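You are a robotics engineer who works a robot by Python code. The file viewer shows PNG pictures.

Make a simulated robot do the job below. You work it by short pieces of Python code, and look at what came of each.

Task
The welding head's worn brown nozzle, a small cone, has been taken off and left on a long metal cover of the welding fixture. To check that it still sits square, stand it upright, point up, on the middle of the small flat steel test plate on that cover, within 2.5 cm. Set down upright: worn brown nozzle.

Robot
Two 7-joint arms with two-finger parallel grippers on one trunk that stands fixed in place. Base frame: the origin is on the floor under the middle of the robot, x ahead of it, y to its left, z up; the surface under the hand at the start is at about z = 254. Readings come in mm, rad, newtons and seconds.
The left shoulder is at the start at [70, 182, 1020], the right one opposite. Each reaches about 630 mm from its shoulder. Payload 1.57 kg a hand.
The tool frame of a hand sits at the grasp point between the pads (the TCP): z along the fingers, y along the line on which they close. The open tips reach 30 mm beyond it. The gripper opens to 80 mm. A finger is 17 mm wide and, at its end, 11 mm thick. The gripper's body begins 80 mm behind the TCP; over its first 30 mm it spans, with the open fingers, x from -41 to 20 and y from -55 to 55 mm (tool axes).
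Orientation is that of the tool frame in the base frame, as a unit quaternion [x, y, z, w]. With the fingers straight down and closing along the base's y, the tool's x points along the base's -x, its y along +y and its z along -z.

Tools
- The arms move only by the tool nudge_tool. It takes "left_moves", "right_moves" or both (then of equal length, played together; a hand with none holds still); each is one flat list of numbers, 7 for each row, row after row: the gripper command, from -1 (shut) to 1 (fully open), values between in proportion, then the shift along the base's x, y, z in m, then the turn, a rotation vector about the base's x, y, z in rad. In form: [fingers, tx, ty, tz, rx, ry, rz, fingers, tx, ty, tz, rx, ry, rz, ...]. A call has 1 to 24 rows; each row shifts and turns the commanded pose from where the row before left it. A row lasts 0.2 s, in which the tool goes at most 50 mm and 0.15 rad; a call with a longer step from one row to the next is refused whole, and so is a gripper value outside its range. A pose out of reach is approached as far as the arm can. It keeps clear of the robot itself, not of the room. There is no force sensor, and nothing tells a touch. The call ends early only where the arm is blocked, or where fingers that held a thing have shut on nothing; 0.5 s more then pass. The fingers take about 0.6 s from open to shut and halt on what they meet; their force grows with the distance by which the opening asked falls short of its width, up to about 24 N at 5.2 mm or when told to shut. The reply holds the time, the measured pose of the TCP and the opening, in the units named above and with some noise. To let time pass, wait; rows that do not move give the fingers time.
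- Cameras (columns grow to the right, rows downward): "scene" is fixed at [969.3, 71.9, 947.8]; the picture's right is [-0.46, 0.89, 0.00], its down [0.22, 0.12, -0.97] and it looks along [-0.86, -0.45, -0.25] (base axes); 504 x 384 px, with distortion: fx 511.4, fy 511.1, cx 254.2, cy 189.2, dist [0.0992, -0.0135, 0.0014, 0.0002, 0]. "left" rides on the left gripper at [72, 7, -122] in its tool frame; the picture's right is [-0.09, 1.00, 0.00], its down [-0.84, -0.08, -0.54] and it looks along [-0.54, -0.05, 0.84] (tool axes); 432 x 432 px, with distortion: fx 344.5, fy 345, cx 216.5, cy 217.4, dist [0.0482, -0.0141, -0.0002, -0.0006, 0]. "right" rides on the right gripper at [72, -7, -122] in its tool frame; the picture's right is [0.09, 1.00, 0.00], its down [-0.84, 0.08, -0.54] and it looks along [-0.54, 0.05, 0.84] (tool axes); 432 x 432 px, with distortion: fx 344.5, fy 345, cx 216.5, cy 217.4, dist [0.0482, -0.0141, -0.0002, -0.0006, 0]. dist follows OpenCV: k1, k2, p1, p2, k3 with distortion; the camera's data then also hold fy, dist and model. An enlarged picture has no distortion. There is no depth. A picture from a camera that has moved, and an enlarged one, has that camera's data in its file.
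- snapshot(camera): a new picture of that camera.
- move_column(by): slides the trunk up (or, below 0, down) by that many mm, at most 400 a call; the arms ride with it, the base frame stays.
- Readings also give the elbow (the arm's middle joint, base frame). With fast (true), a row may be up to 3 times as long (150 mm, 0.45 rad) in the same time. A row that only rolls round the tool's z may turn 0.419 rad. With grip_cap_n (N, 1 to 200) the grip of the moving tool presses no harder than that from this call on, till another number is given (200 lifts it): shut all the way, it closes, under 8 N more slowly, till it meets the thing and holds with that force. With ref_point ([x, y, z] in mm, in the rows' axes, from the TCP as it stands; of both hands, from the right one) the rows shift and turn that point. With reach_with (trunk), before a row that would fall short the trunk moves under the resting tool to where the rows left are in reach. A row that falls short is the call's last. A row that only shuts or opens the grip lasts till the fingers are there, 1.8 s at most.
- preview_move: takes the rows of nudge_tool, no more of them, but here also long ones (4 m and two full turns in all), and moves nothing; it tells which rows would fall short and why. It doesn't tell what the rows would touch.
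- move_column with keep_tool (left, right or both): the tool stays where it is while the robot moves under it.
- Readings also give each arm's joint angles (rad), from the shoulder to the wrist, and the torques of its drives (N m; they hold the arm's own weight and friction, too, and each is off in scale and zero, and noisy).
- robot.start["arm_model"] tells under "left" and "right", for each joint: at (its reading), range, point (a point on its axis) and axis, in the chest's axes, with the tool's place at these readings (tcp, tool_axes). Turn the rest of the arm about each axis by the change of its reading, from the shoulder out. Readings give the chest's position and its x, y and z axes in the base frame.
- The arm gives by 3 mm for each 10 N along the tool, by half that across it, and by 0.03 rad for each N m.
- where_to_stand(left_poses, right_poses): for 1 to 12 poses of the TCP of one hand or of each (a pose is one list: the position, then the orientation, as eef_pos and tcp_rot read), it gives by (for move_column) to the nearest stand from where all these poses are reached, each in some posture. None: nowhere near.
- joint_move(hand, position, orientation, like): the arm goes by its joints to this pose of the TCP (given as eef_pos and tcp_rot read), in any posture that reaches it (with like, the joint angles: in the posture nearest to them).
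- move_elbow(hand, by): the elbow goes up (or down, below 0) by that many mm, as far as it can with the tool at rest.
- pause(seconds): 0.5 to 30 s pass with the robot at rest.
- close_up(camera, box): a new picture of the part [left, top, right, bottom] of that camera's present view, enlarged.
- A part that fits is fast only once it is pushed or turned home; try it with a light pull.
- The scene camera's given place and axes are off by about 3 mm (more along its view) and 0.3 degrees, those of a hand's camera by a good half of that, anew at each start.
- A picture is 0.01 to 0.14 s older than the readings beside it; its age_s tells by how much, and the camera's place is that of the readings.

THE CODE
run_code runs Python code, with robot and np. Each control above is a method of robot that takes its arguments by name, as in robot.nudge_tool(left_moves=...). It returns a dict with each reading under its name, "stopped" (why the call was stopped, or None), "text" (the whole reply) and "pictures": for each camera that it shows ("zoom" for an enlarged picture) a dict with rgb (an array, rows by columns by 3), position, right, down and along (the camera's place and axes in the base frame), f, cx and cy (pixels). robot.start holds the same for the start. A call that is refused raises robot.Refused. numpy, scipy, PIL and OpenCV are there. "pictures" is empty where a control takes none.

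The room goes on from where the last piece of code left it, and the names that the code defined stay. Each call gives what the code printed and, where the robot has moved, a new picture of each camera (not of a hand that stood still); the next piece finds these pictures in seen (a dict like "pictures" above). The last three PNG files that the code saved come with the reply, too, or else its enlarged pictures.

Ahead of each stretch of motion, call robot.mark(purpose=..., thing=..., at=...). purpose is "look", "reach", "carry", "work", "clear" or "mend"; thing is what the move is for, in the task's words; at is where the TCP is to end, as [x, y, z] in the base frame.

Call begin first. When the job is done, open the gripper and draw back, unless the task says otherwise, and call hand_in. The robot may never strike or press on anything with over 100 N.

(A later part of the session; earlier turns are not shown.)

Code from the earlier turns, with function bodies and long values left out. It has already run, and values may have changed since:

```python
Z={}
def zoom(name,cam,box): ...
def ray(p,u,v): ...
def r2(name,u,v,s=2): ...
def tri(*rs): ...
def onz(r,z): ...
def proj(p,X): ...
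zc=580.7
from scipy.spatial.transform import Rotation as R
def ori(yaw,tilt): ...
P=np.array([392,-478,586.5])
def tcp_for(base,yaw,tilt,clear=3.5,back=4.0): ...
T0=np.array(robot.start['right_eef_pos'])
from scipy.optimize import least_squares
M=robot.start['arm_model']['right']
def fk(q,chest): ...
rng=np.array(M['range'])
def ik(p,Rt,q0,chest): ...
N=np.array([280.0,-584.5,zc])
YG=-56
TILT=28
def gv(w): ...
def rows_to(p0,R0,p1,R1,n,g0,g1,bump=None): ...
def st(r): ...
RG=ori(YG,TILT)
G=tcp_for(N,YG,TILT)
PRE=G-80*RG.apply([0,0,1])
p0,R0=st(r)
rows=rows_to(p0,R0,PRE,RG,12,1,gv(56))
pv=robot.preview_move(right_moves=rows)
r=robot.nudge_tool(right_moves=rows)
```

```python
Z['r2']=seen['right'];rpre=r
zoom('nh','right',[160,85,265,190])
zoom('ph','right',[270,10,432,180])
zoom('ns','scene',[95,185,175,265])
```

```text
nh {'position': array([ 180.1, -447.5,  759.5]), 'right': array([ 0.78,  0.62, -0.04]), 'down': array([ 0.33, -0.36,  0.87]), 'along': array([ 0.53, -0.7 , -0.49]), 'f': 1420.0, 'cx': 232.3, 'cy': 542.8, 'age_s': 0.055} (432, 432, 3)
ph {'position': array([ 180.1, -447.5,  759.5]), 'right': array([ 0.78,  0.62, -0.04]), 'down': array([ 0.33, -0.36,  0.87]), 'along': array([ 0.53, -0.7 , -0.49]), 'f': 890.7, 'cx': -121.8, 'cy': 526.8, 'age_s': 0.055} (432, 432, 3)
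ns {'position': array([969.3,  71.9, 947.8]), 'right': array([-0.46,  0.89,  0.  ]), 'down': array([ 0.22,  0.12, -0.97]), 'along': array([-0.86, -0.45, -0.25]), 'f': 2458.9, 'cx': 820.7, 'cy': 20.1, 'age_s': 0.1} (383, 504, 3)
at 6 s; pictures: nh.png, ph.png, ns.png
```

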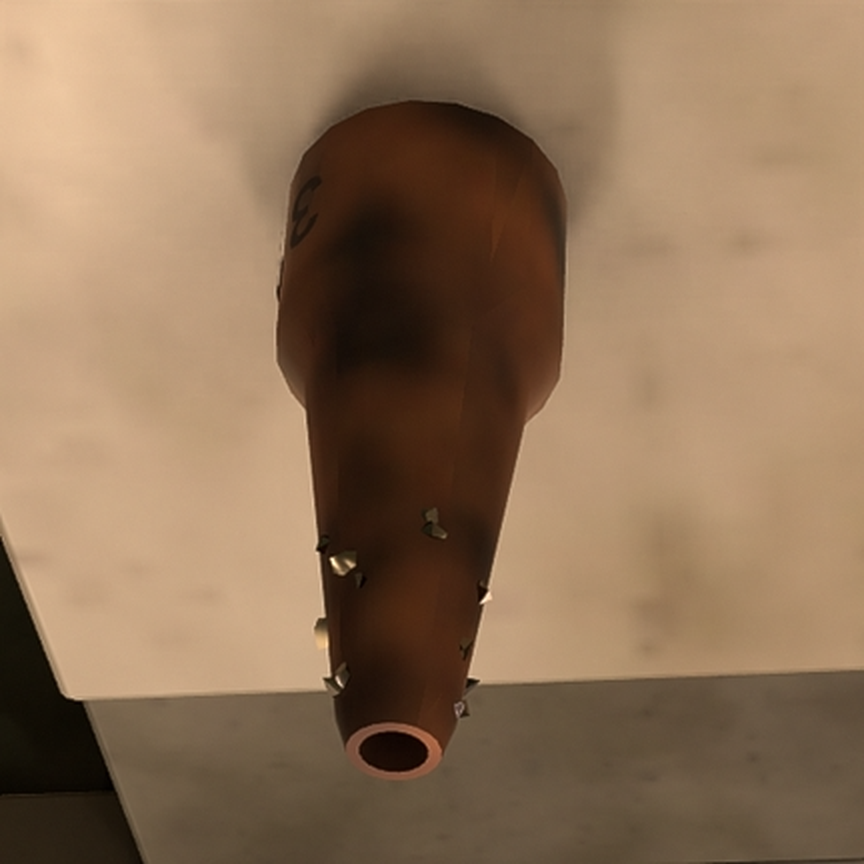

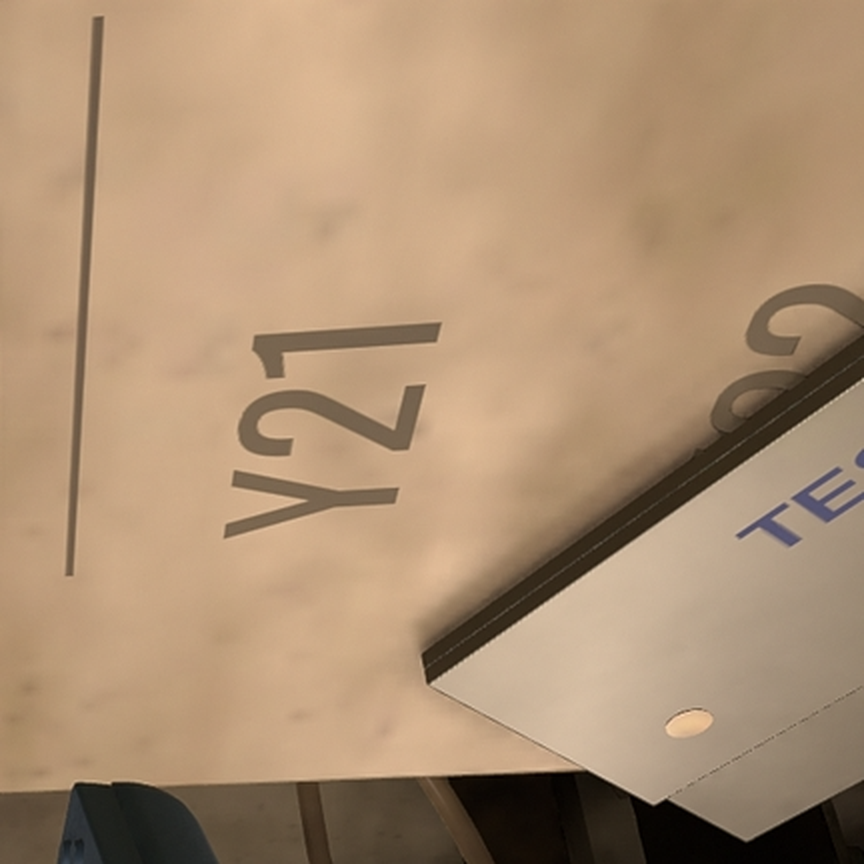

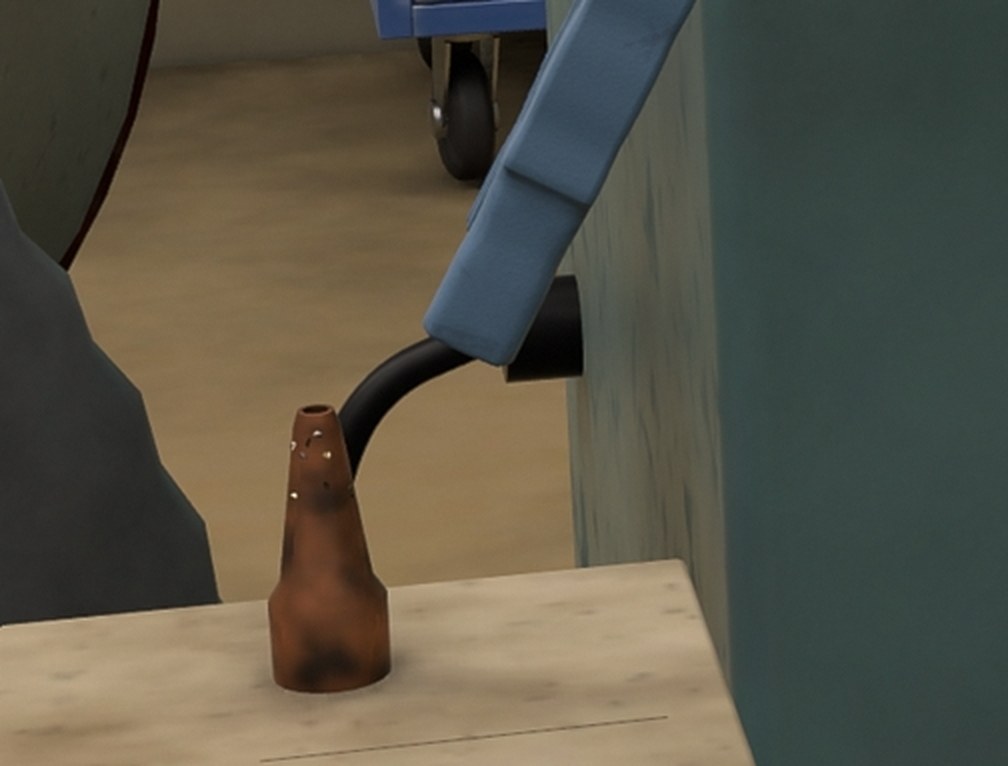

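```python
obs={'tip':[('nh',394,751),('n2',451,115),('ns',315,410)],
'c1':[('ph',428,684),('ps',346,239),('pr',95,301)],
'dot':[('ph',689,723),('ps',284,333),('pr',193,432)],
's1':[('ph',653,805),('ps',163,352),('pr',160,476)],
'l1':[('ph',747,842),('ps',69,430),('pr',186,548)],
'Y':[('ph',397,495),('ps',524,225),('pr',137,193)],
'one':[('ph',439,332),('ps',666,209),('pr',197,128)],
'la':[('ph',98,17),('ps',864,102)],'lb':[('ph',70,575),('ps',453,147)],
'c2':[('ps',941,342),('pr',551,282)],'Y24':[('ps',578,656),('pr',620,627)]}
for k,o in obs.items():
    X,e=tri(*[r2(*a) for a in o]);h=[r2(*a) for a in o if a[0] in('ph','pr','nh')]
    print(k,X,np.array(e),tri(*h)[0] if len(h)>1 else '')
Tp,Rp=st(rpre)
known=[('fing',278,659,T0+[8.5,-40,-30]),('fing',321,653,T0+[-8.5,-40,-30]),('fing',644,683,T0+[8.5,40,-30]),
('ns',465,348,Tp+Rp.apply([0,38,30]))]
for n,u,v,X in known: print(n,(proj(Z[n],X)+.5)*2-.5,(u,v))
def isscene(n): return abs(Z[n]['position'][0]-969.3)<.1
def cam(n,x):
    p=dict(Z[n]);o=x[:6] if isscene(n) else x[6:12]
    A=np.array([p['right'],p['down'],p['along']]).T
    p['position']=p['position']+A@o[:3];A2=A@R.from_rotvec(np.radians(o[3:])).as_matrix()
    p['right'],p['down'],p['along']=A2.T;return p
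def BA():
    keys=list(obs)
    def res(n,u,v,X,x,s):
        p=cam(n,x);d=np.linalg.norm(X-p['position'])
        return (proj(p,X)-np.array([(u+.5)/2-.5,(v+.5)/2-.5]))/p['f']*d/s
    def f(x):
        out=[x[:12]/np.array([3,3,5,.3,.3,.3,1.7,1.7,2.5,.17,.17,.17])]
        for i,k in enumerate(keys):
            for n,u,v in obs[k]: out.append(res(n,u,v,x[12+3*i:15+3*i],x,1.0 if n=='pr' else .5))
        for n,u,v,X in known: out.append(res(n,u,v,X,x,.7))
        return np.concatenate(out)
    x0=np.r_[np.zeros(12),np.concatenate([tri(*[r2(*a) for a in obs[k]])[0] for k in keys])]
    s=least_squares(f,x0);print('off',s.x[:12],'cost',s.cost,s.fun[-2*len(known):])
    return s.x,{k:s.x[12+3*i:15+3*i] for i,k in enumerate(keys)}
xo,pts=BA()
for k,v in pts.items():print(k,v)
print(onz(ray(cam('nh',xo),214,100),pts['lb'][2]))
```

```text
tip [ 275.46 -583.37  635.68] [2.89 1.53 1.37] 
c1 [ 367.96 -543.19  586.82] [1.48 2.48 1.18] [ 369.27 -544.72  586.39]
dot [ 402.64 -523.95  587.14] [1.22 2.47 1.44] [ 404.39 -525.56  586.33]
s1 [ 417.19 -536.47  586.83] [1.73 2.11 1.03] [ 419.05 -538.07  585.82]
l1 [ 440.91 -533.82  583.86] [1.23 2.55 1.38] [ 442.15 -535.11  583.87]
Y [ 339.86 -528.56  581.59] [1.09 2.94 1.91] [ 341.36 -530.39  580.86]
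one [ 322.28 -510.84  581.37] [1.36 2.99 1.67] [ 323.47 -512.44  581.04]
la [ 264.31 -510.73  580.69] [2.22 2.22] 
lb [ 317.91 -564.34  581.49] [2.14 2.14] 
c2 [ 352.37 -424.19  585.46] [1.8 1.8] 
Y24 [ 457.37 -411.55  580.84] [1.95 1.95] 
fing [263.68 659.86] (278, 659)
fing [306.64 651.55] (321, 653)
fing [618.46 681.5 ] (644, 683)
ns [442.52 354.77] (465, 348)
off [-0.5  -0.15 -0.16 -0.01 -0.22 -0.1  -0.16 -2.01  1.03 -0.03 -0.   -0.03] cost 8.311093629850282 [ 1.21  0.21  1.2  -0.47 -1.99 -0.33 -0.14  1.21]
tip [ 276.93 -586.76  633.99]
c1 [ 368.7 -545.   584.6]
dot [ 403.3  -525.53  584.94]
s1 [ 417.94 -538.39  584.65]
l1 [ 441.85 -535.32  581.64]
Y [ 340.34 -530.08  579.37]
one [ 322.66 -512.35  579.33]
la [ 265.13 -512.79  579.09]
lb [ 319.19 -566.7   579.45]
c2 [ 352.58 -426.31  584.  ]
Y24 [ 457.65 -413.35  579.17]
[ 276.07 -586.08  579.45]
at 6 s; pictures: none, as the robot has not moved
```

```python
zc=579.6;N=np.array([276.7,-586.5,zc])
G=tcp_for(N,YG,TILT,clear=3.2,back=3.5)
robot.mark(purpose='reach',thing='worn brown nozzle',at=[float(x) for x in G])
p0,R0=st(r)
rows=rows_to(p0,R0,G,RG,7,gv(56),gv(48))
r=robot.nudge_tool(right_moves=rows);print(r['text']);print(G,RG.as_quat())
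zoom('gs','scene',[85,205,150,270])
zoom('gh','right',[120,100,320,300])
```

```text
time: 7.7
left_eef_pos: [329.3, -9.2, 688.1]
left_tcp_rot: [0.001, 1.0, 0.002, -0.001]
left_gripper_width: 79.8
left_joint angles: [1.288, 0.054, -1.112, 1.63, 1.286, -2.011, 1.445]
left_joint torques: [7.05, -1.13, 4.13, 0.61, 0.02, -0.01, -0.02]
left_elbow: [285.1, 173.8, 816.6]
right_eef_pos: [267.2, -579.3, 611.5]
right_tcp_rot: [0.457, 0.857, -0.113, 0.212]
right_gripper_width: 47.7
right_joint angles: [0.787, 1.777, -1.335, 1.395, 1.44, -0.689, 0.808]
right_joint torques: [1.79, 5.11, 3.08, -1.1, -0.32, 0.16, 0.01]
right_elbow: [57.1, -399.5, 890.6]
right joints allow a turn about the tool's z of: [2.094, -3.84]
trunk travel left (down, up): [-508.0, 432.0]
chest position: [2.3, -2.3, 870.9]
chest axes: [[1.0, 0.0, -0.0018], [0.0, 1.0, 0.0025], [0.0018, -0.0025, 1.0]]
[ 270.78 -577.73  613.28] [ 0.46  0.86 -0.11  0.21]
gs {'position': array([969.3,  71.9, 947.8]), 'right': array([-0.46,  0.89,  0.  ]), 'down': array([ 0.22,  0.12, -0.97]), 'along': array([-0.86, -0.45, -0.25]), 'f': 3026.2, 'cx': 1053.5, 'cy': -92.2, 'age_s': 0.105} (383, 504, 3)
gh {'position': array([ 196.4, -482.2,  686.7]), 'right': array([ 0.78,  0.62, -0.04]), 'down': array([ 0.33, -0.36,  0.87]), 'along': array([ 0.53, -0.69, -0.49]), 'f': 747.3, 'cx': 208.3, 'cy': 253.1, 'age_s': 0.026} (432, 432, 3)
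at 8 s; pictures: scene, right, gs.png, gh.png
```

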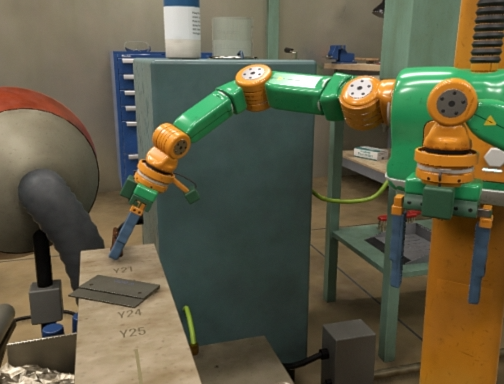

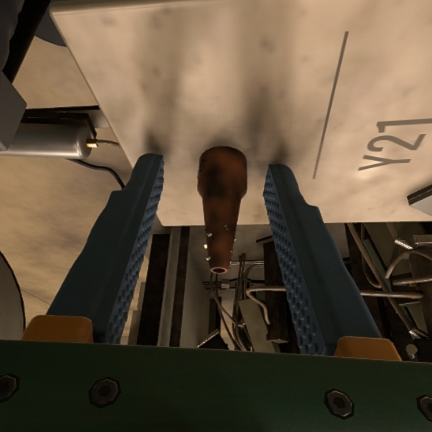

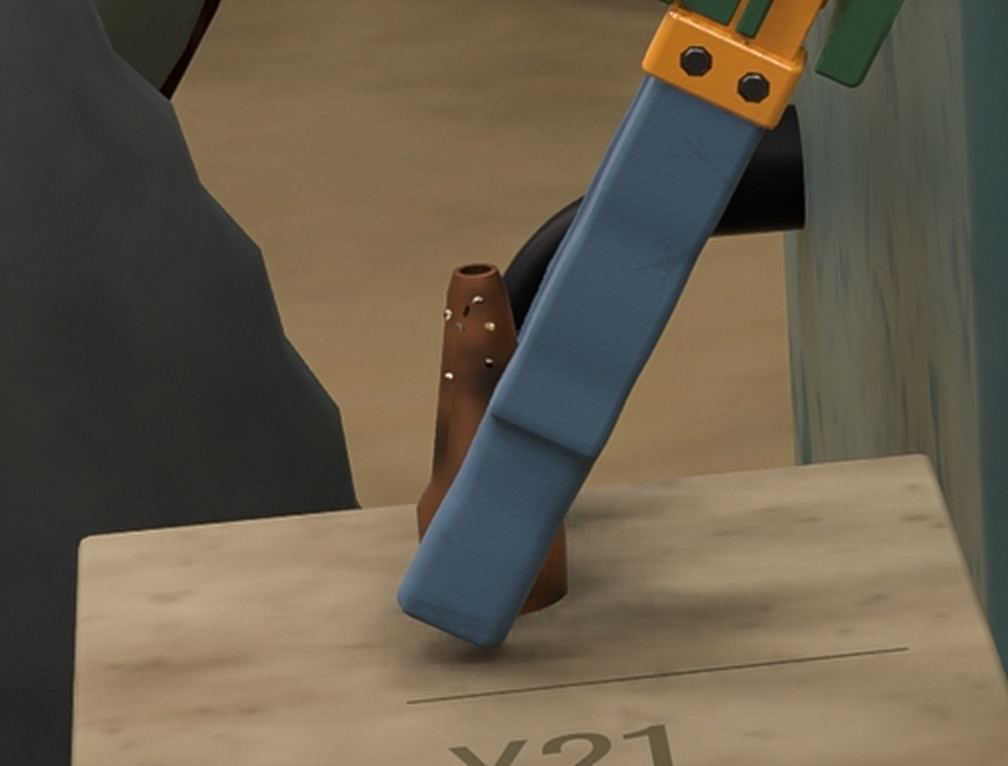

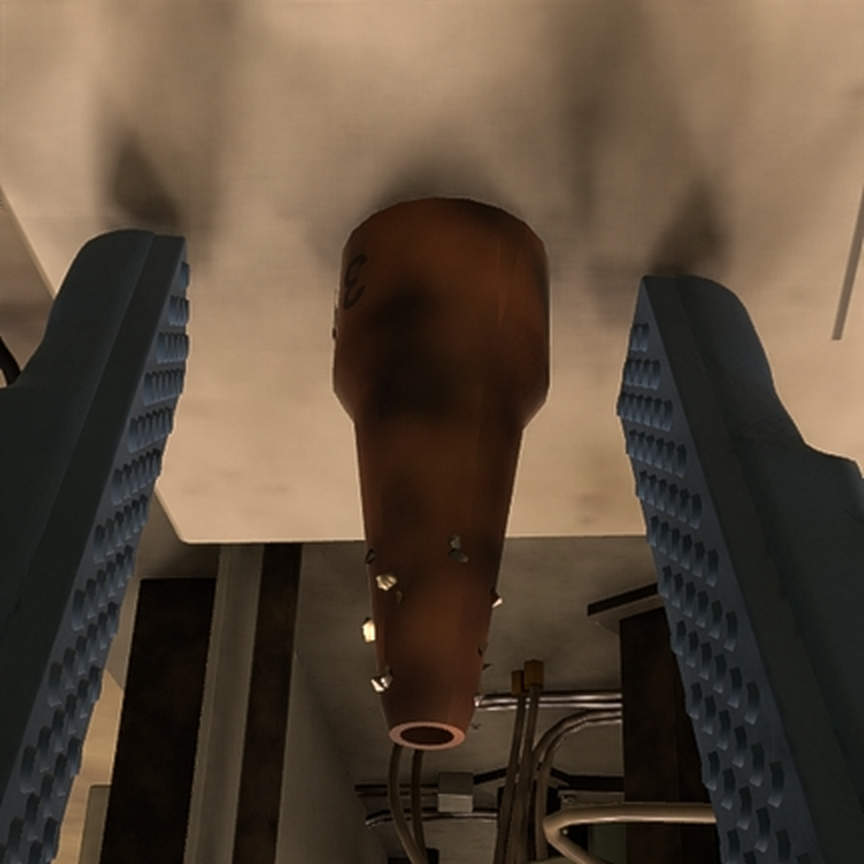

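```python
rows=[gv(42),.0016,.0010,.0005,0,0,0, gv(36),.0014,.0009,.0004,0,0,0, gv(32),0,0,0,0,0,0, -1,0,0,0,0,0,0]
r=robot.nudge_tool(right_moves=rows,grip_cap_n=16);print(r['text']);rg=r
zoom('gs2','scene',[85,205,150,270])
zoom('gh2','right',[120,100,320,300])
```

```text
time: 9.7
left_eef_pos: [329.4, -9.2, 688.1]
left_tcp_rot: [0.001, 1.0, 0.002, -0.001]
left_gripper_width: 79.8
left_joint angles: [1.288, 0.054, -1.112, 1.63, 1.286, -2.011, 1.445]
left_joint torques: [6.73, -0.23, 3.96, 0.82, 0.02, -0.01, 0.02]
left_elbow: [285.1, 173.8, 816.6]
right_eef_pos: [272.5, -577.6, 613.2]
right_tcp_rot: [0.456, 0.857, -0.114, 0.213]
right_gripper_width: 21.7
right_joint angles: [0.789, 1.77, -1.319, 1.398, 1.422, -0.705, 0.82]
right_joint torques: [2.08, 5.13, 3.24, -0.92, -0.25, 0.19, 0.01]
right_elbow: [56.4, -398.7, 891.9]
right joints allow a turn about the tool's z of: [2.094, -3.84]
trunk travel left (down, up): [-508.0, 432.0]
chest position: [2.4, -2.3, 870.9]
chest axes: [[1.0, 0.0, -0.0019], [0.0, 1.0, 0.0025], [0.0019, -0.0025, 1.0]]
gs2 {'position': array([969.3,  71.9, 947.8]), 'right': array([-0.46,  0.89,  0.  ]), 'down': array([ 0.22,  0.12, -0.97]), 'along': array([-0.86, -0.45, -0.25]), 'f': 3026.2, 'cx': 1053.5, 'cy': -92.2, 'age_s': 0.06} (383, 504, 3)
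gh2 {'position': array([ 198.5, -479.8,  687.6]), 'right': array([ 0.78,  0.63, -0.04]), 'down': array([ 0.34, -0.36,  0.87]), 'along': array([ 0.53, -0.69, -0.49]), 'f': 747.3, 'cx': 208.3, 'cy': 253.1, 'age_s': 0.047} (432, 432, 3)
at 10 s; pictures: scene, right, gs2.png, gh2.png
```

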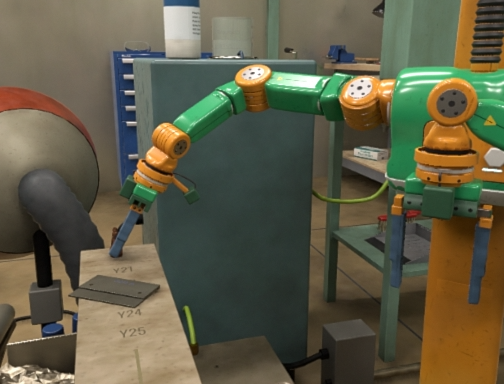

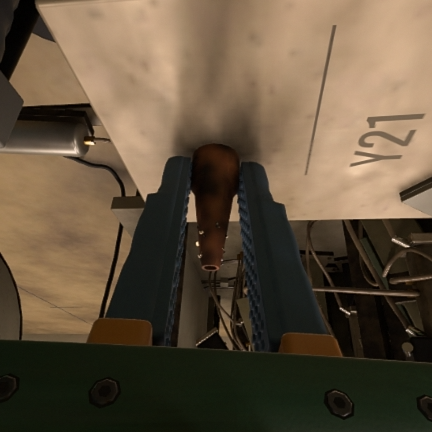

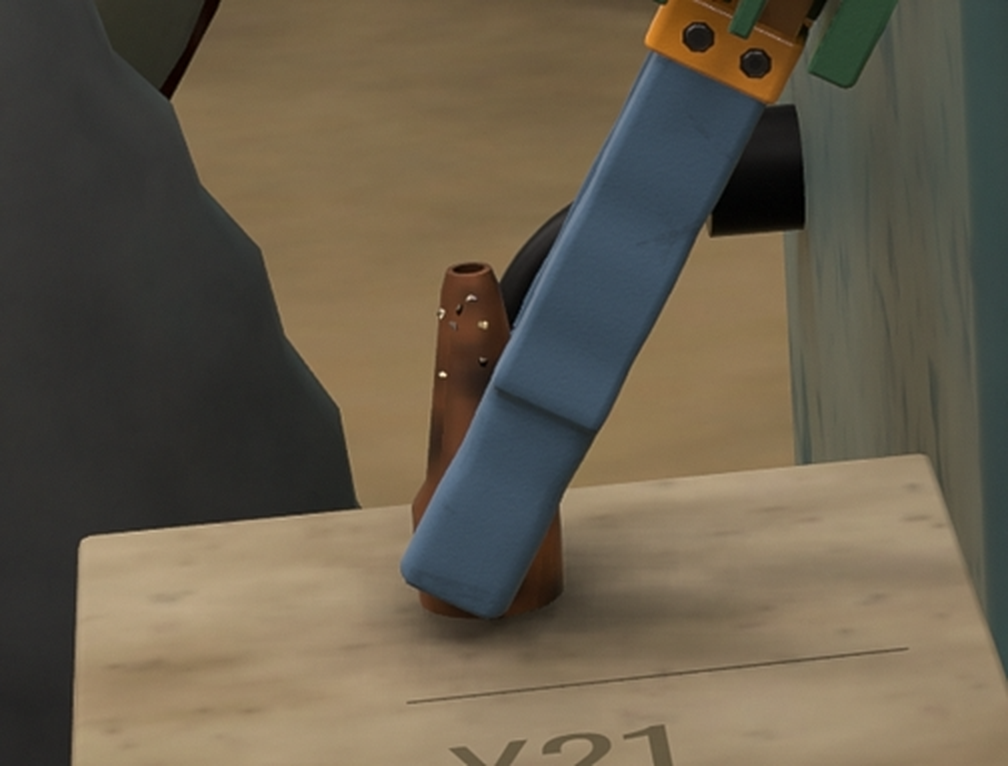

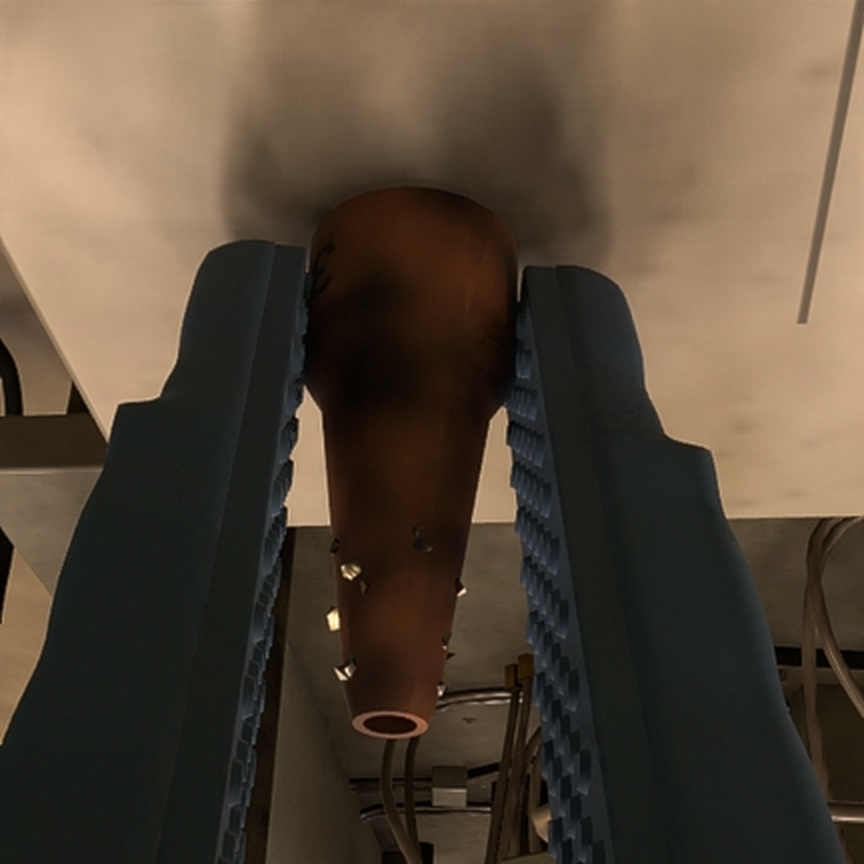

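```python
c=cam('ph',xo)
for h in(0,5,5.5,6): print(h,(proj(c,pts['c1']-[0,0,h])+.5)*2-.5)
Tg,Rg=st(rg)
def cr(n,u,v): return ray(cam(n,xo),(u+.5)/2-.5,(v+.5)/2-.5)
tipg,e=tri(cr('gh2',391,724),cr('gs2',468,269));print('tip',tipg,e)
Nb=np.array([tipg[0],tipg[1],zc]);off=Rg.inv().apply(Nb-Tg);print(off)
b=pts['l1']-pts['c1'];b[2]=0;W=np.linalg.norm(b);b/=W;a=np.array([-b[1],b[0],0])
MID=pts['c1']+60*a+W/2*b;P=pts['c1']+60*a+32*b;P[2]=zc+5.6;print(MID,P,W)
RP=R.from_euler('z',8,degrees=True)*Rg
TP=P-RP.apply(off);HOV=TP+[0,0,14]
n=12;s=np.linspace(0,1,n+1);s=s*s*(3-2*s)
c0,c1,c2,c3=Tg,Tg+[0,0,50],HOV+[0,0,35],HOV
path=[(1-t)**3*c0+3*t*(1-t)**2*c1+3*t*t*(1-t)*c2+t**3*c3 for t in s]
w=s*s*(3-2*s);rv=(RP*Rg.inv()).as_rotvec();rows=[]
for i in range(n): rows+=[-1,*((path[i+1]-path[i])/1000),*(rv*(w[i+1]-w[i]))]
rows=[float(x) for x in rows]
pv=robot.preview_move(right_moves=rows);print(pv['text'])
if 'every row' in pv['text']:
    robot.mark(purpose='carry',thing='worn brown nozzle',at=[float(x) for x in TP])
    r=robot.nudge_tool(right_moves=rows);print(r['text']);print(HOV,RP.as_quat().round(3).tolist())
    zoom('hs','scene',[66,235,166,315])
    zoom('hh','right',[120,100,320,300])
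```

```text
0 [428.07 683.72]
5 [423.13 656.73]
5.5 [422.64 654.06]
6 [422.15 651.39]
tip [ 278.19 -587.    634.38] [np.float64(0.044759713121278764), np.float64(0.04475971312148452)]
[ 6.05 -0.49 34.83]
[ 397.41 -480.68  584.6 ] [ 392.55 -481.32  585.2 ] 73.78909152140929
every row is in reach
time: 12.4
left_eef_pos: [326.9, -7.9, 688.5]
left_tcp_rot: [0.001, 1.0, 0.001, 0.0]
left_gripper_width: 79.8
left_joint angles: [1.288, 0.051, -1.115, 1.623, 1.285, -2.011, 1.443]
left_joint torques: [7.28, -0.52, 4.3, 0.59, 0.06, -0.04, -0.02]
left_elbow: [281.1, 172.1, 820.3]
right_eef_pos: [382.2, -472.6, 640.4]
right_tcp_rot: [0.395, 0.884, -0.107, 0.224]
right_gripper_width: 14.3
right_joint angles: [0.88, 1.428, -0.99, 1.564, 1.038, -1.204, 1.058]
right_joint torques: [0.02, -1.39, -0.29, 1.35, 1.7, 0.43, 0.02]
right_elbow: [116.5, -397.2, 846.7]
right joints allow a turn about the tool's z of: [1.92, -4.014]
trunk travel left (down, up): [-508.0, 432.0]
chest position: [-0.6, 0.7, 870.2]
chest axes: [[1.0, -0.0003, 0.0009], [0.0003, 1.0, -0.0005], [-0.0009, 0.0005, 1.0]]
[ 385.61 -472.8   632.8 ] [0.395, 0.886, -0.099, 0.22]
hs {'position': array([969.3,  71.9, 947.8]), 'right': array([-0.46,  0.89,  0.  ]), 'down': array([ 0.22,  0.12, -0.97]), 'along': array([-0.86, -0.45, -0.25]), 'f': 2461.5, 'cx': 908.9, 'cy': -217.1, 'age_s': 0.082} (383, 504, 3)
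hh {'position': array([ 296.8, -384.3,  714.1]), 'right': array([ 0.69,  0.72, -0.06]), 'down': array([ 0.38, -0.29,  0.88]), 'along': array([ 0.62, -0.63, -0.48]), 'f': 747.3, 'cx': 208.3, 'cy': 253.1, 'age_s': 0.037} (432, 432, 3)
at 12 s; pictures: scene, right, hs.png, hh.png
```

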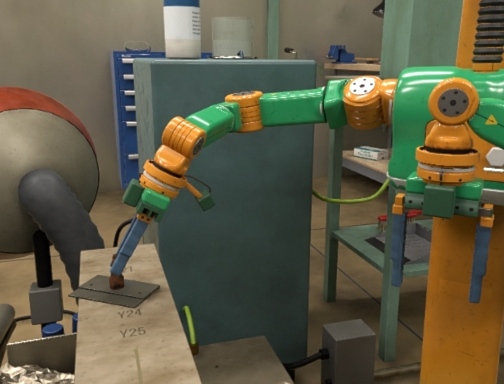

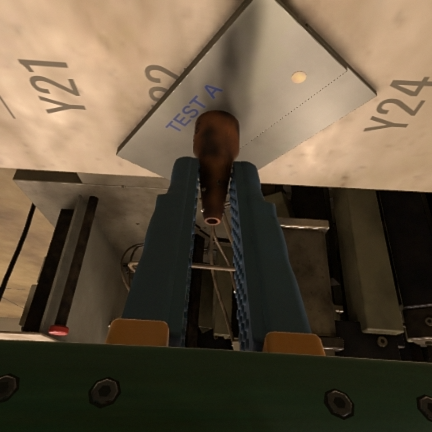

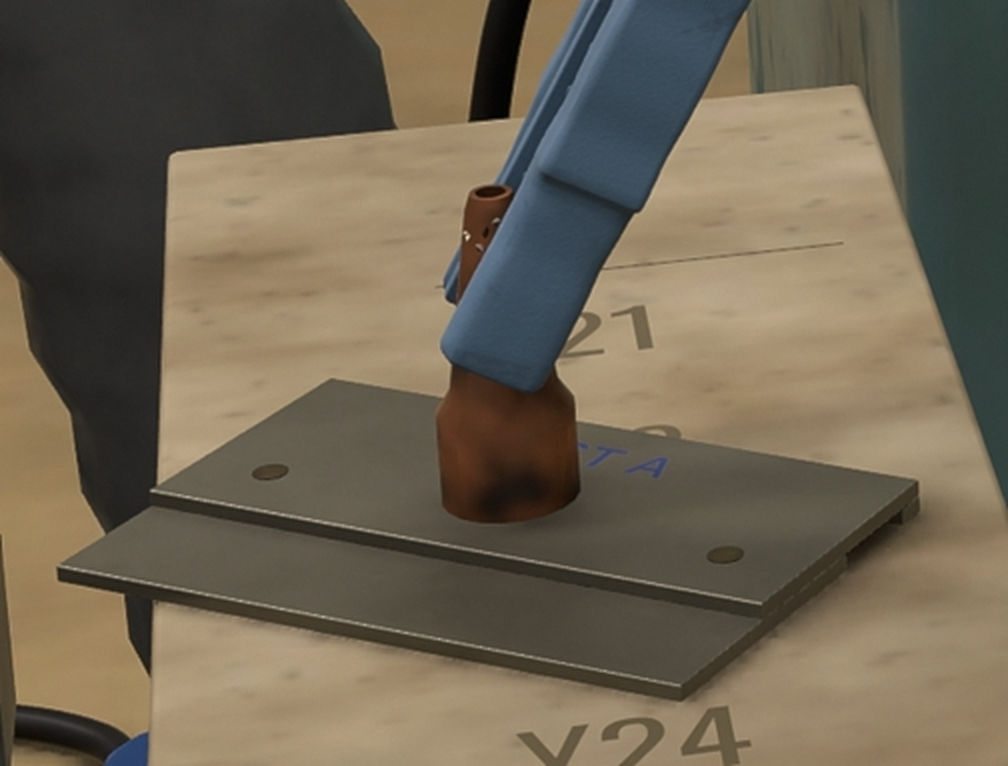

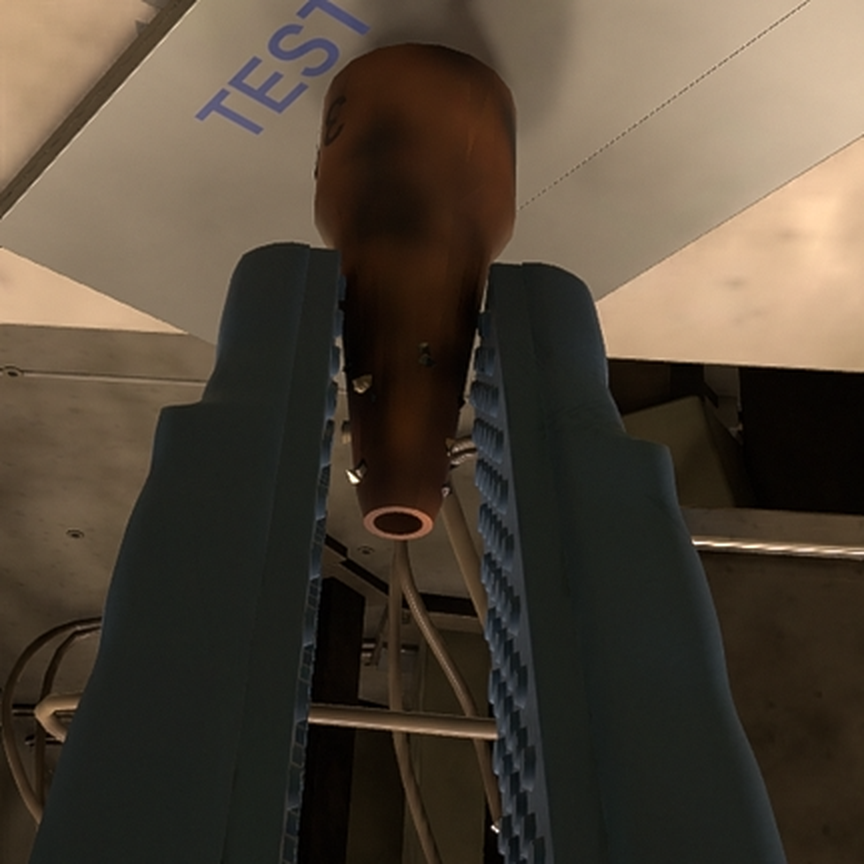

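```python
print(r['stopped'])
tiph,e=tri(cr('hh',398,523),cr('hs',489,192));print('tip',tiph,e)
def circ(n,Cc,rad=11.4):
    th=np.linspace(0,2*np.pi,90);c=cam(n,xo)
    q=np.array([(proj(c,Cc+rad*np.array([np.cos(t),np.sin(t),0]))+.5)*2-.5 for t in th]);return np.r_[q.min(0),q.max(0)]
s=least_squares(lambda x:np.r_[circ('hs',x)[[0,2,3]]-[442,580,522],circ('hh',x)[[0,1,2]]-[325,43,514]],[391,-481,585]);print('base',s.x,s.fun)
print('axis',tiph-s.x)
for k,uv in{'c1':(331,379),'c2':(918,481),'l1':(58,567),'dot':(269,471)}.items(): print(k,onz(cr('hs',*uv),pts[k][2]),pts[k])
# estimate contact force from torque change
q=np.array(r['right_joint angles']);ch=np.array(r['chest position'])
J=np.array([(fk(q+1e-4*np.eye(7)[i],ch)[0]+fk(q+1e-4*np.eye(7)[i],ch)[1].apply([10,0,50])-fk(q,ch)[0]-fk(q,ch)[1].apply([10,0,50]))/1e-4/1000 for i in range(7)])
dt=np.array(r['right_joint torques'])-np.array([3.3,4.7,3.6,-.5,-.25,.15,0])
print('F~',np.linalg.lstsq(J,dt,rcond=None)[0])
```

```text
None
tip [ 390.91 -482.91  639.9 ] [np.float64(0.20777583466453323), np.float64(0.2077758346646754)]
base [ 390.   -483.4   584.55] [ 0.27  0.58  0.77 -0.17  0.68 -0.14]
axis [ 0.91  0.49 55.35]
c1 [ 369.02 -544.66  584.6 ] [ 368.7 -545.   584.6]
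c2 [ 353.04 -425.97  584.  ] [ 352.58 -426.31  584.  ]
l1 [ 442.08 -534.88  581.64] [ 441.85 -535.32  581.64]
dot [ 403.33 -525.72  584.94] [ 403.3  -525.53  584.94]
F~ [  4.38   4.59 -15.44]
at 12 s; pictures: none, as the robot has not moved
```

```python
Th,Rh=st(r)
d=0.85*(Th-HOV)/1000;rv=0.85*(Rh*RP.inv()).as_rotvec();print(d*1000,rv*1000)
robot.mark(purpose='carry',thing='worn brown nozzle',at=[float(x) for x in Th])
rows=[]
for w_ in(.3,.4,.3): rows+=[-1,*(d*w_),*(rv*w_)]
r=robot.nudge_tool(right_moves=[float(x) for x in rows]);print(r['text'])
zoom('hs2','scene',[66,235,166,315])
zoom('hh2','right',[120,100,320,300])
```

```text
[-2.9   0.17  6.46] [-15.16  -0.91  -4.11]
time: 13.2
left_eef_pos: [329.4, -7.6, 687.3]
left_tcp_rot: [0.001, 1.0, 0.002, -0.001]
left_gripper_width: 79.8
left_joint angles: [1.29, 0.051, -1.114, 1.625, 1.286, -2.011, 1.445]
left_joint torques: [6.45, 0.07, 4.2, 1.03, 0.13, -0.06, 0.0]
left_elbow: [281.1, 172.1, 820.3]
right_eef_pos: [383.9, -471.8, 640.5]
right_tcp_rot: [0.394, 0.885, -0.105, 0.225]
right_gripper_width: 14.2
right_joint angles: [0.88, 1.436, -0.986, 1.581, 1.04, -1.21, 1.066]
right_joint torques: [2.32, 2.99, 2.16, 0.29, 0.02, 0.01, 0.03]
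right_elbow: [113.2, -396.2, 846.6]
right joints allow a turn about the tool's z of: [1.92, -4.014]
trunk travel left (down, up): [-508.0, 432.0]
chest position: [1.4, -0.9, 869.1]
chest axes: [[1.0, 0.0005, -0.0015], [-0.0005, 1.0, 0.0015], [0.0015, -0.0015, 1.0]]
hs2 {'position': array([969.3,  71.9, 947.8]), 'right': array([-0.46,  0.89,  0.  ]), 'down': array([ 0.22,  0.12, -0.97]), 'along': array([-0.86, -0.45, -0.25]), 'f': 2461.5, 'cx': 908.9, 'cy': -217.1, 'age_s': 0.084} (383, 504, 3)
hh2 {'position': array([ 297.5, -384.7,  713.2]), 'right': array([ 0.69,  0.72, -0.05]), 'down': array([ 0.38, -0.3 ,  0.88]), 'along': array([ 0.62, -0.62, -0.48]), 'f': 747.3, 'cx': 208.3, 'cy': 253.1, 'age_s': 0.039} (432, 432, 3)
at 13 s; pictures: scene, hs2.png, hh2.png
```

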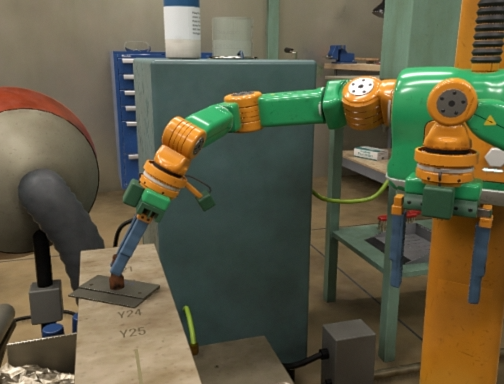

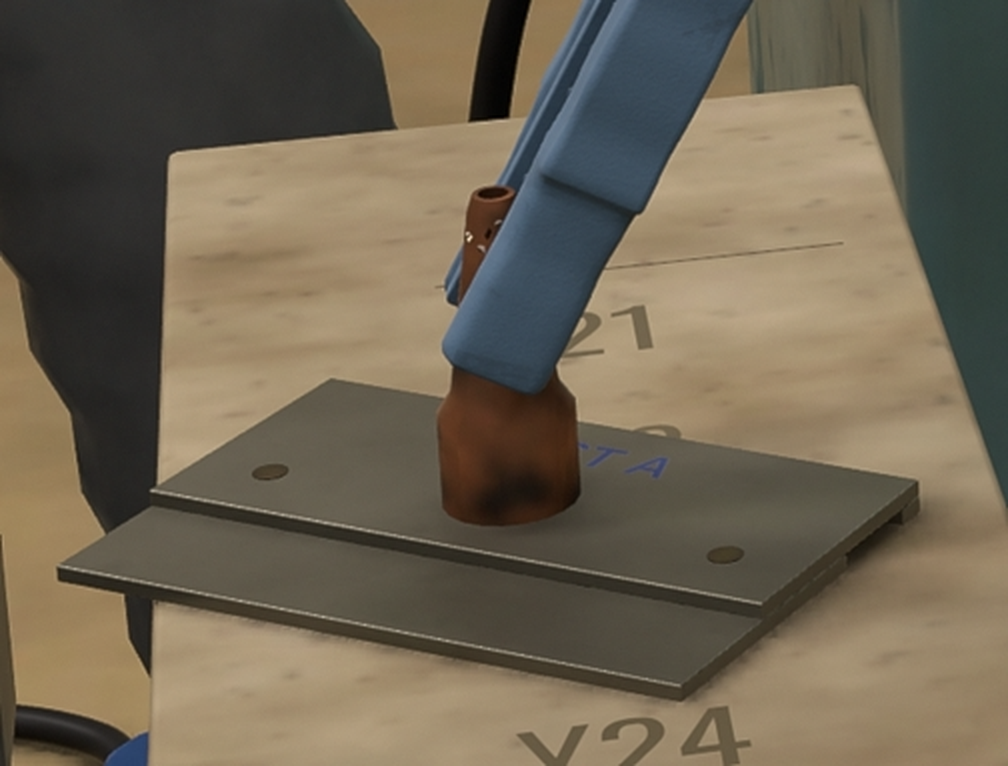

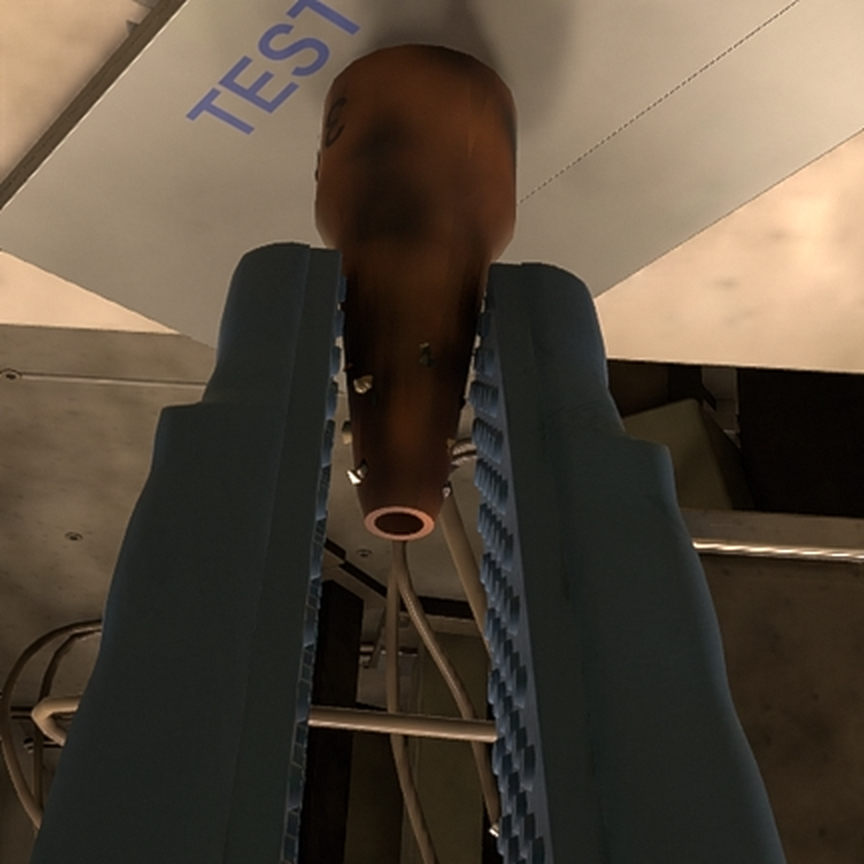

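```python
Th,Rh=st(r)
END=Th-120*Rh.apply([0,0,1])
rows=[gv(20),0,0,0,0,0,0, gv(32),0,0,0,0,0,0, gv(48),0,0,0,0,0,0]+rows_to(Th,Rh,END,Rh,8,gv(48),1)
pv=robot.preview_move(right_moves=rows);print(pv['text'])
if 'every row' in pv['text']:
    robot.mark(purpose='clear',thing='worn brown nozzle',at=[float(x) for x in END])
    r=robot.nudge_tool(right_moves=rows);print(r['text'])
    zoom('fs','scene',[66,235,166,315])
    zoom('fh','right',[130,0,330,200])
```

```text
every row is in reach
time: 16.4
left_eef_pos: [328.9, -7.4, 687.1]
left_tcp_rot: [0.001, 1.0, 0.002, -0.001]
left_gripper_width: 79.8
left_joint angles: [1.288, 0.054, -1.112, 1.634, 1.288, -2.012, 1.449]
left_joint torques: [6.65, -0.1, 4.28, 1.02, 0.01, 0.03, 0.03]
left_elbow: [284.2, 174.2, 820.5]
right_eef_pos: [342.1, -426.8, 746.0]
right_tcp_rot: [0.393, 0.885, -0.107, 0.226]
right_gripper_width: 78.4
right_joint angles: [1.056, 1.595, -0.78, 1.962, 1.21, -1.637, 1.145]
right_joint torques: [2.98, 2.47, 3.44, -0.34, -0.46, 0.06, -0.03]
right_elbow: [85.1, -399.4, 879.0]
right joints allow a turn about the tool's z of: [1.745, -4.014]
trunk travel left (down, up): [-508.0, 432.0]
chest position: [1.9, -1.3, 869.3]
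chest axes: [[1.0, 0.0, -0.0022], [0.0, 1.0, 0.002], [0.0022, -0.002, 1.0]]
fs {'position': array([969.3,  71.9, 947.8]), 'right': array([-0.46,  0.89,  0.  ]), 'down': array([ 0.22,  0.12, -0.97]), 'along': array([-0.86, -0.45, -0.25]), 'f': 2461.5, 'cx': 908.9, 'cy': -217.1, 'age_s': 0.092} (383, 504, 3)
fh {'position': array([ 257.9, -339.6,  818. ]), 'right': array([ 0.69,  0.73, -0.06]), 'down': array([ 0.38, -0.29,  0.88]), 'along': array([ 0.62, -0.62, -0.48]), 'f': 747.1, 'cx': 186.8, 'cy': 464.4, 'age_s': 0.046} (432, 432, 3)
at 16 s; pictures: scene, right, fs.png, fh.png
```

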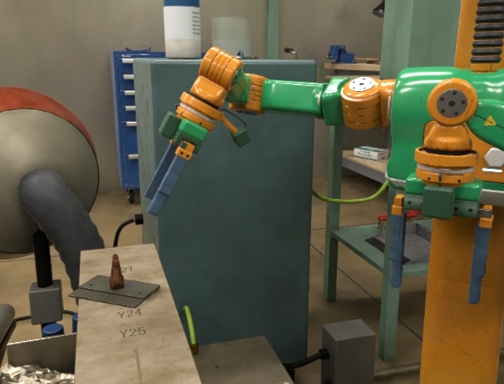

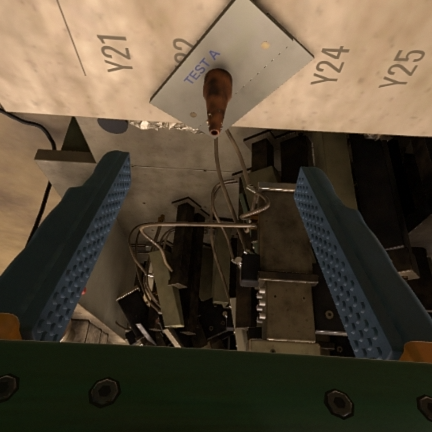

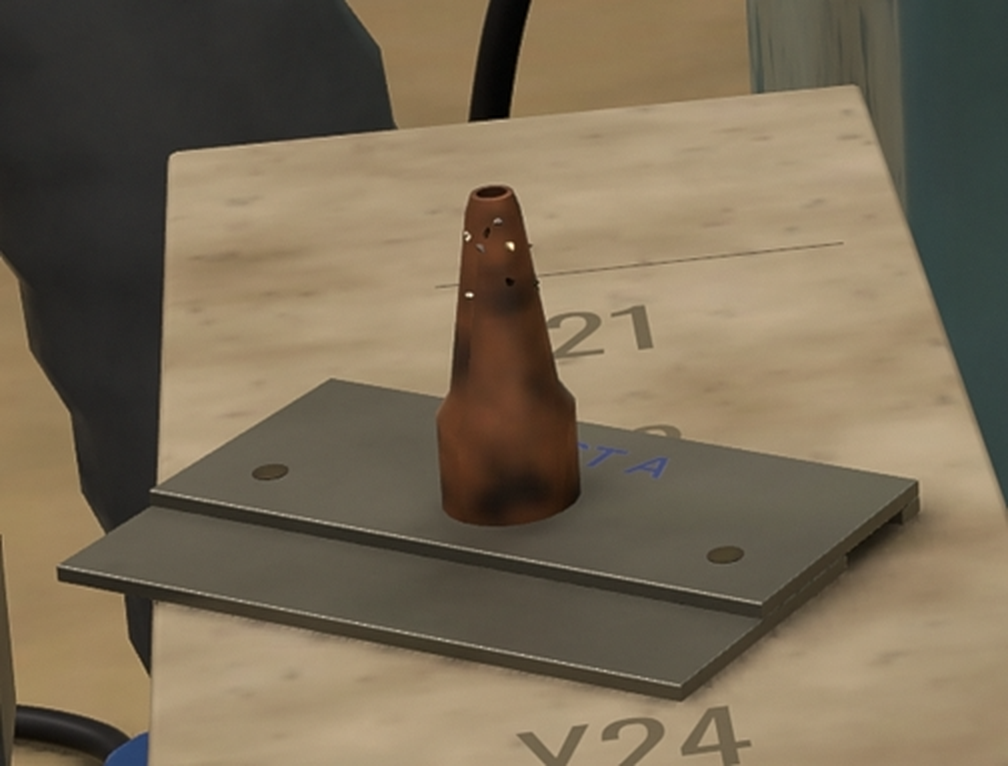

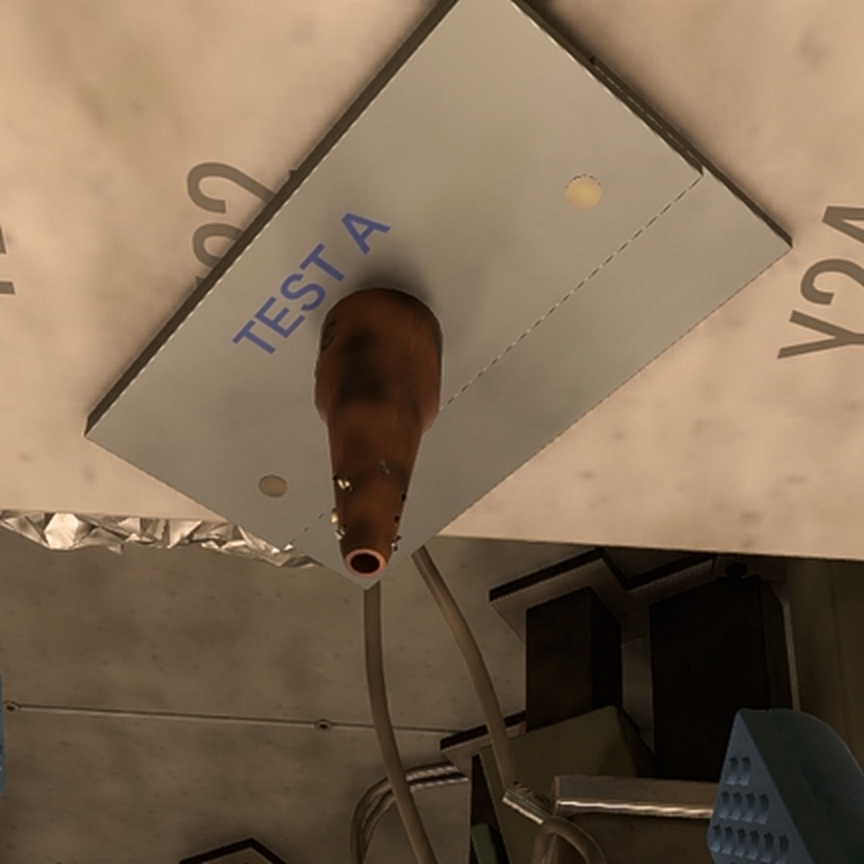

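```python
tipf,e=tri(cr('fh',366,562),cr('fs',491,192))
s=least_squares(lambda x:np.r_[circ('fs',x)[[0,2,3]]-[443,580,525],circ('fh',x)[[0,1,2]]-[321,288,442]],[391,-481,585])
A=tri(cr('fh',86,435),cr('fs',331,379))[0];Bq=tri(cr('fh',791,247),cr('fs',682,686))[0]
ax=tipf-s.x
print(tipf,s.x,(A+Bq)/2,'off',np.linalg.norm((s.x-(A+Bq)/2)[:2]),'lean',np.degrees(np.arctan2(np.hypot(*ax[:2]),ax[2])))
```

```text
[ 391.05 -481.92  639.71] [ 390.93 -482.35  584.54] [ 397.16 -480.44  582.6 ] off 6.5213142681772025 lean 0.46706410380974683
at 16 s; pictures: none, as the robot has not moved
```

Request:
hand_in()

```text
Handed in.
```

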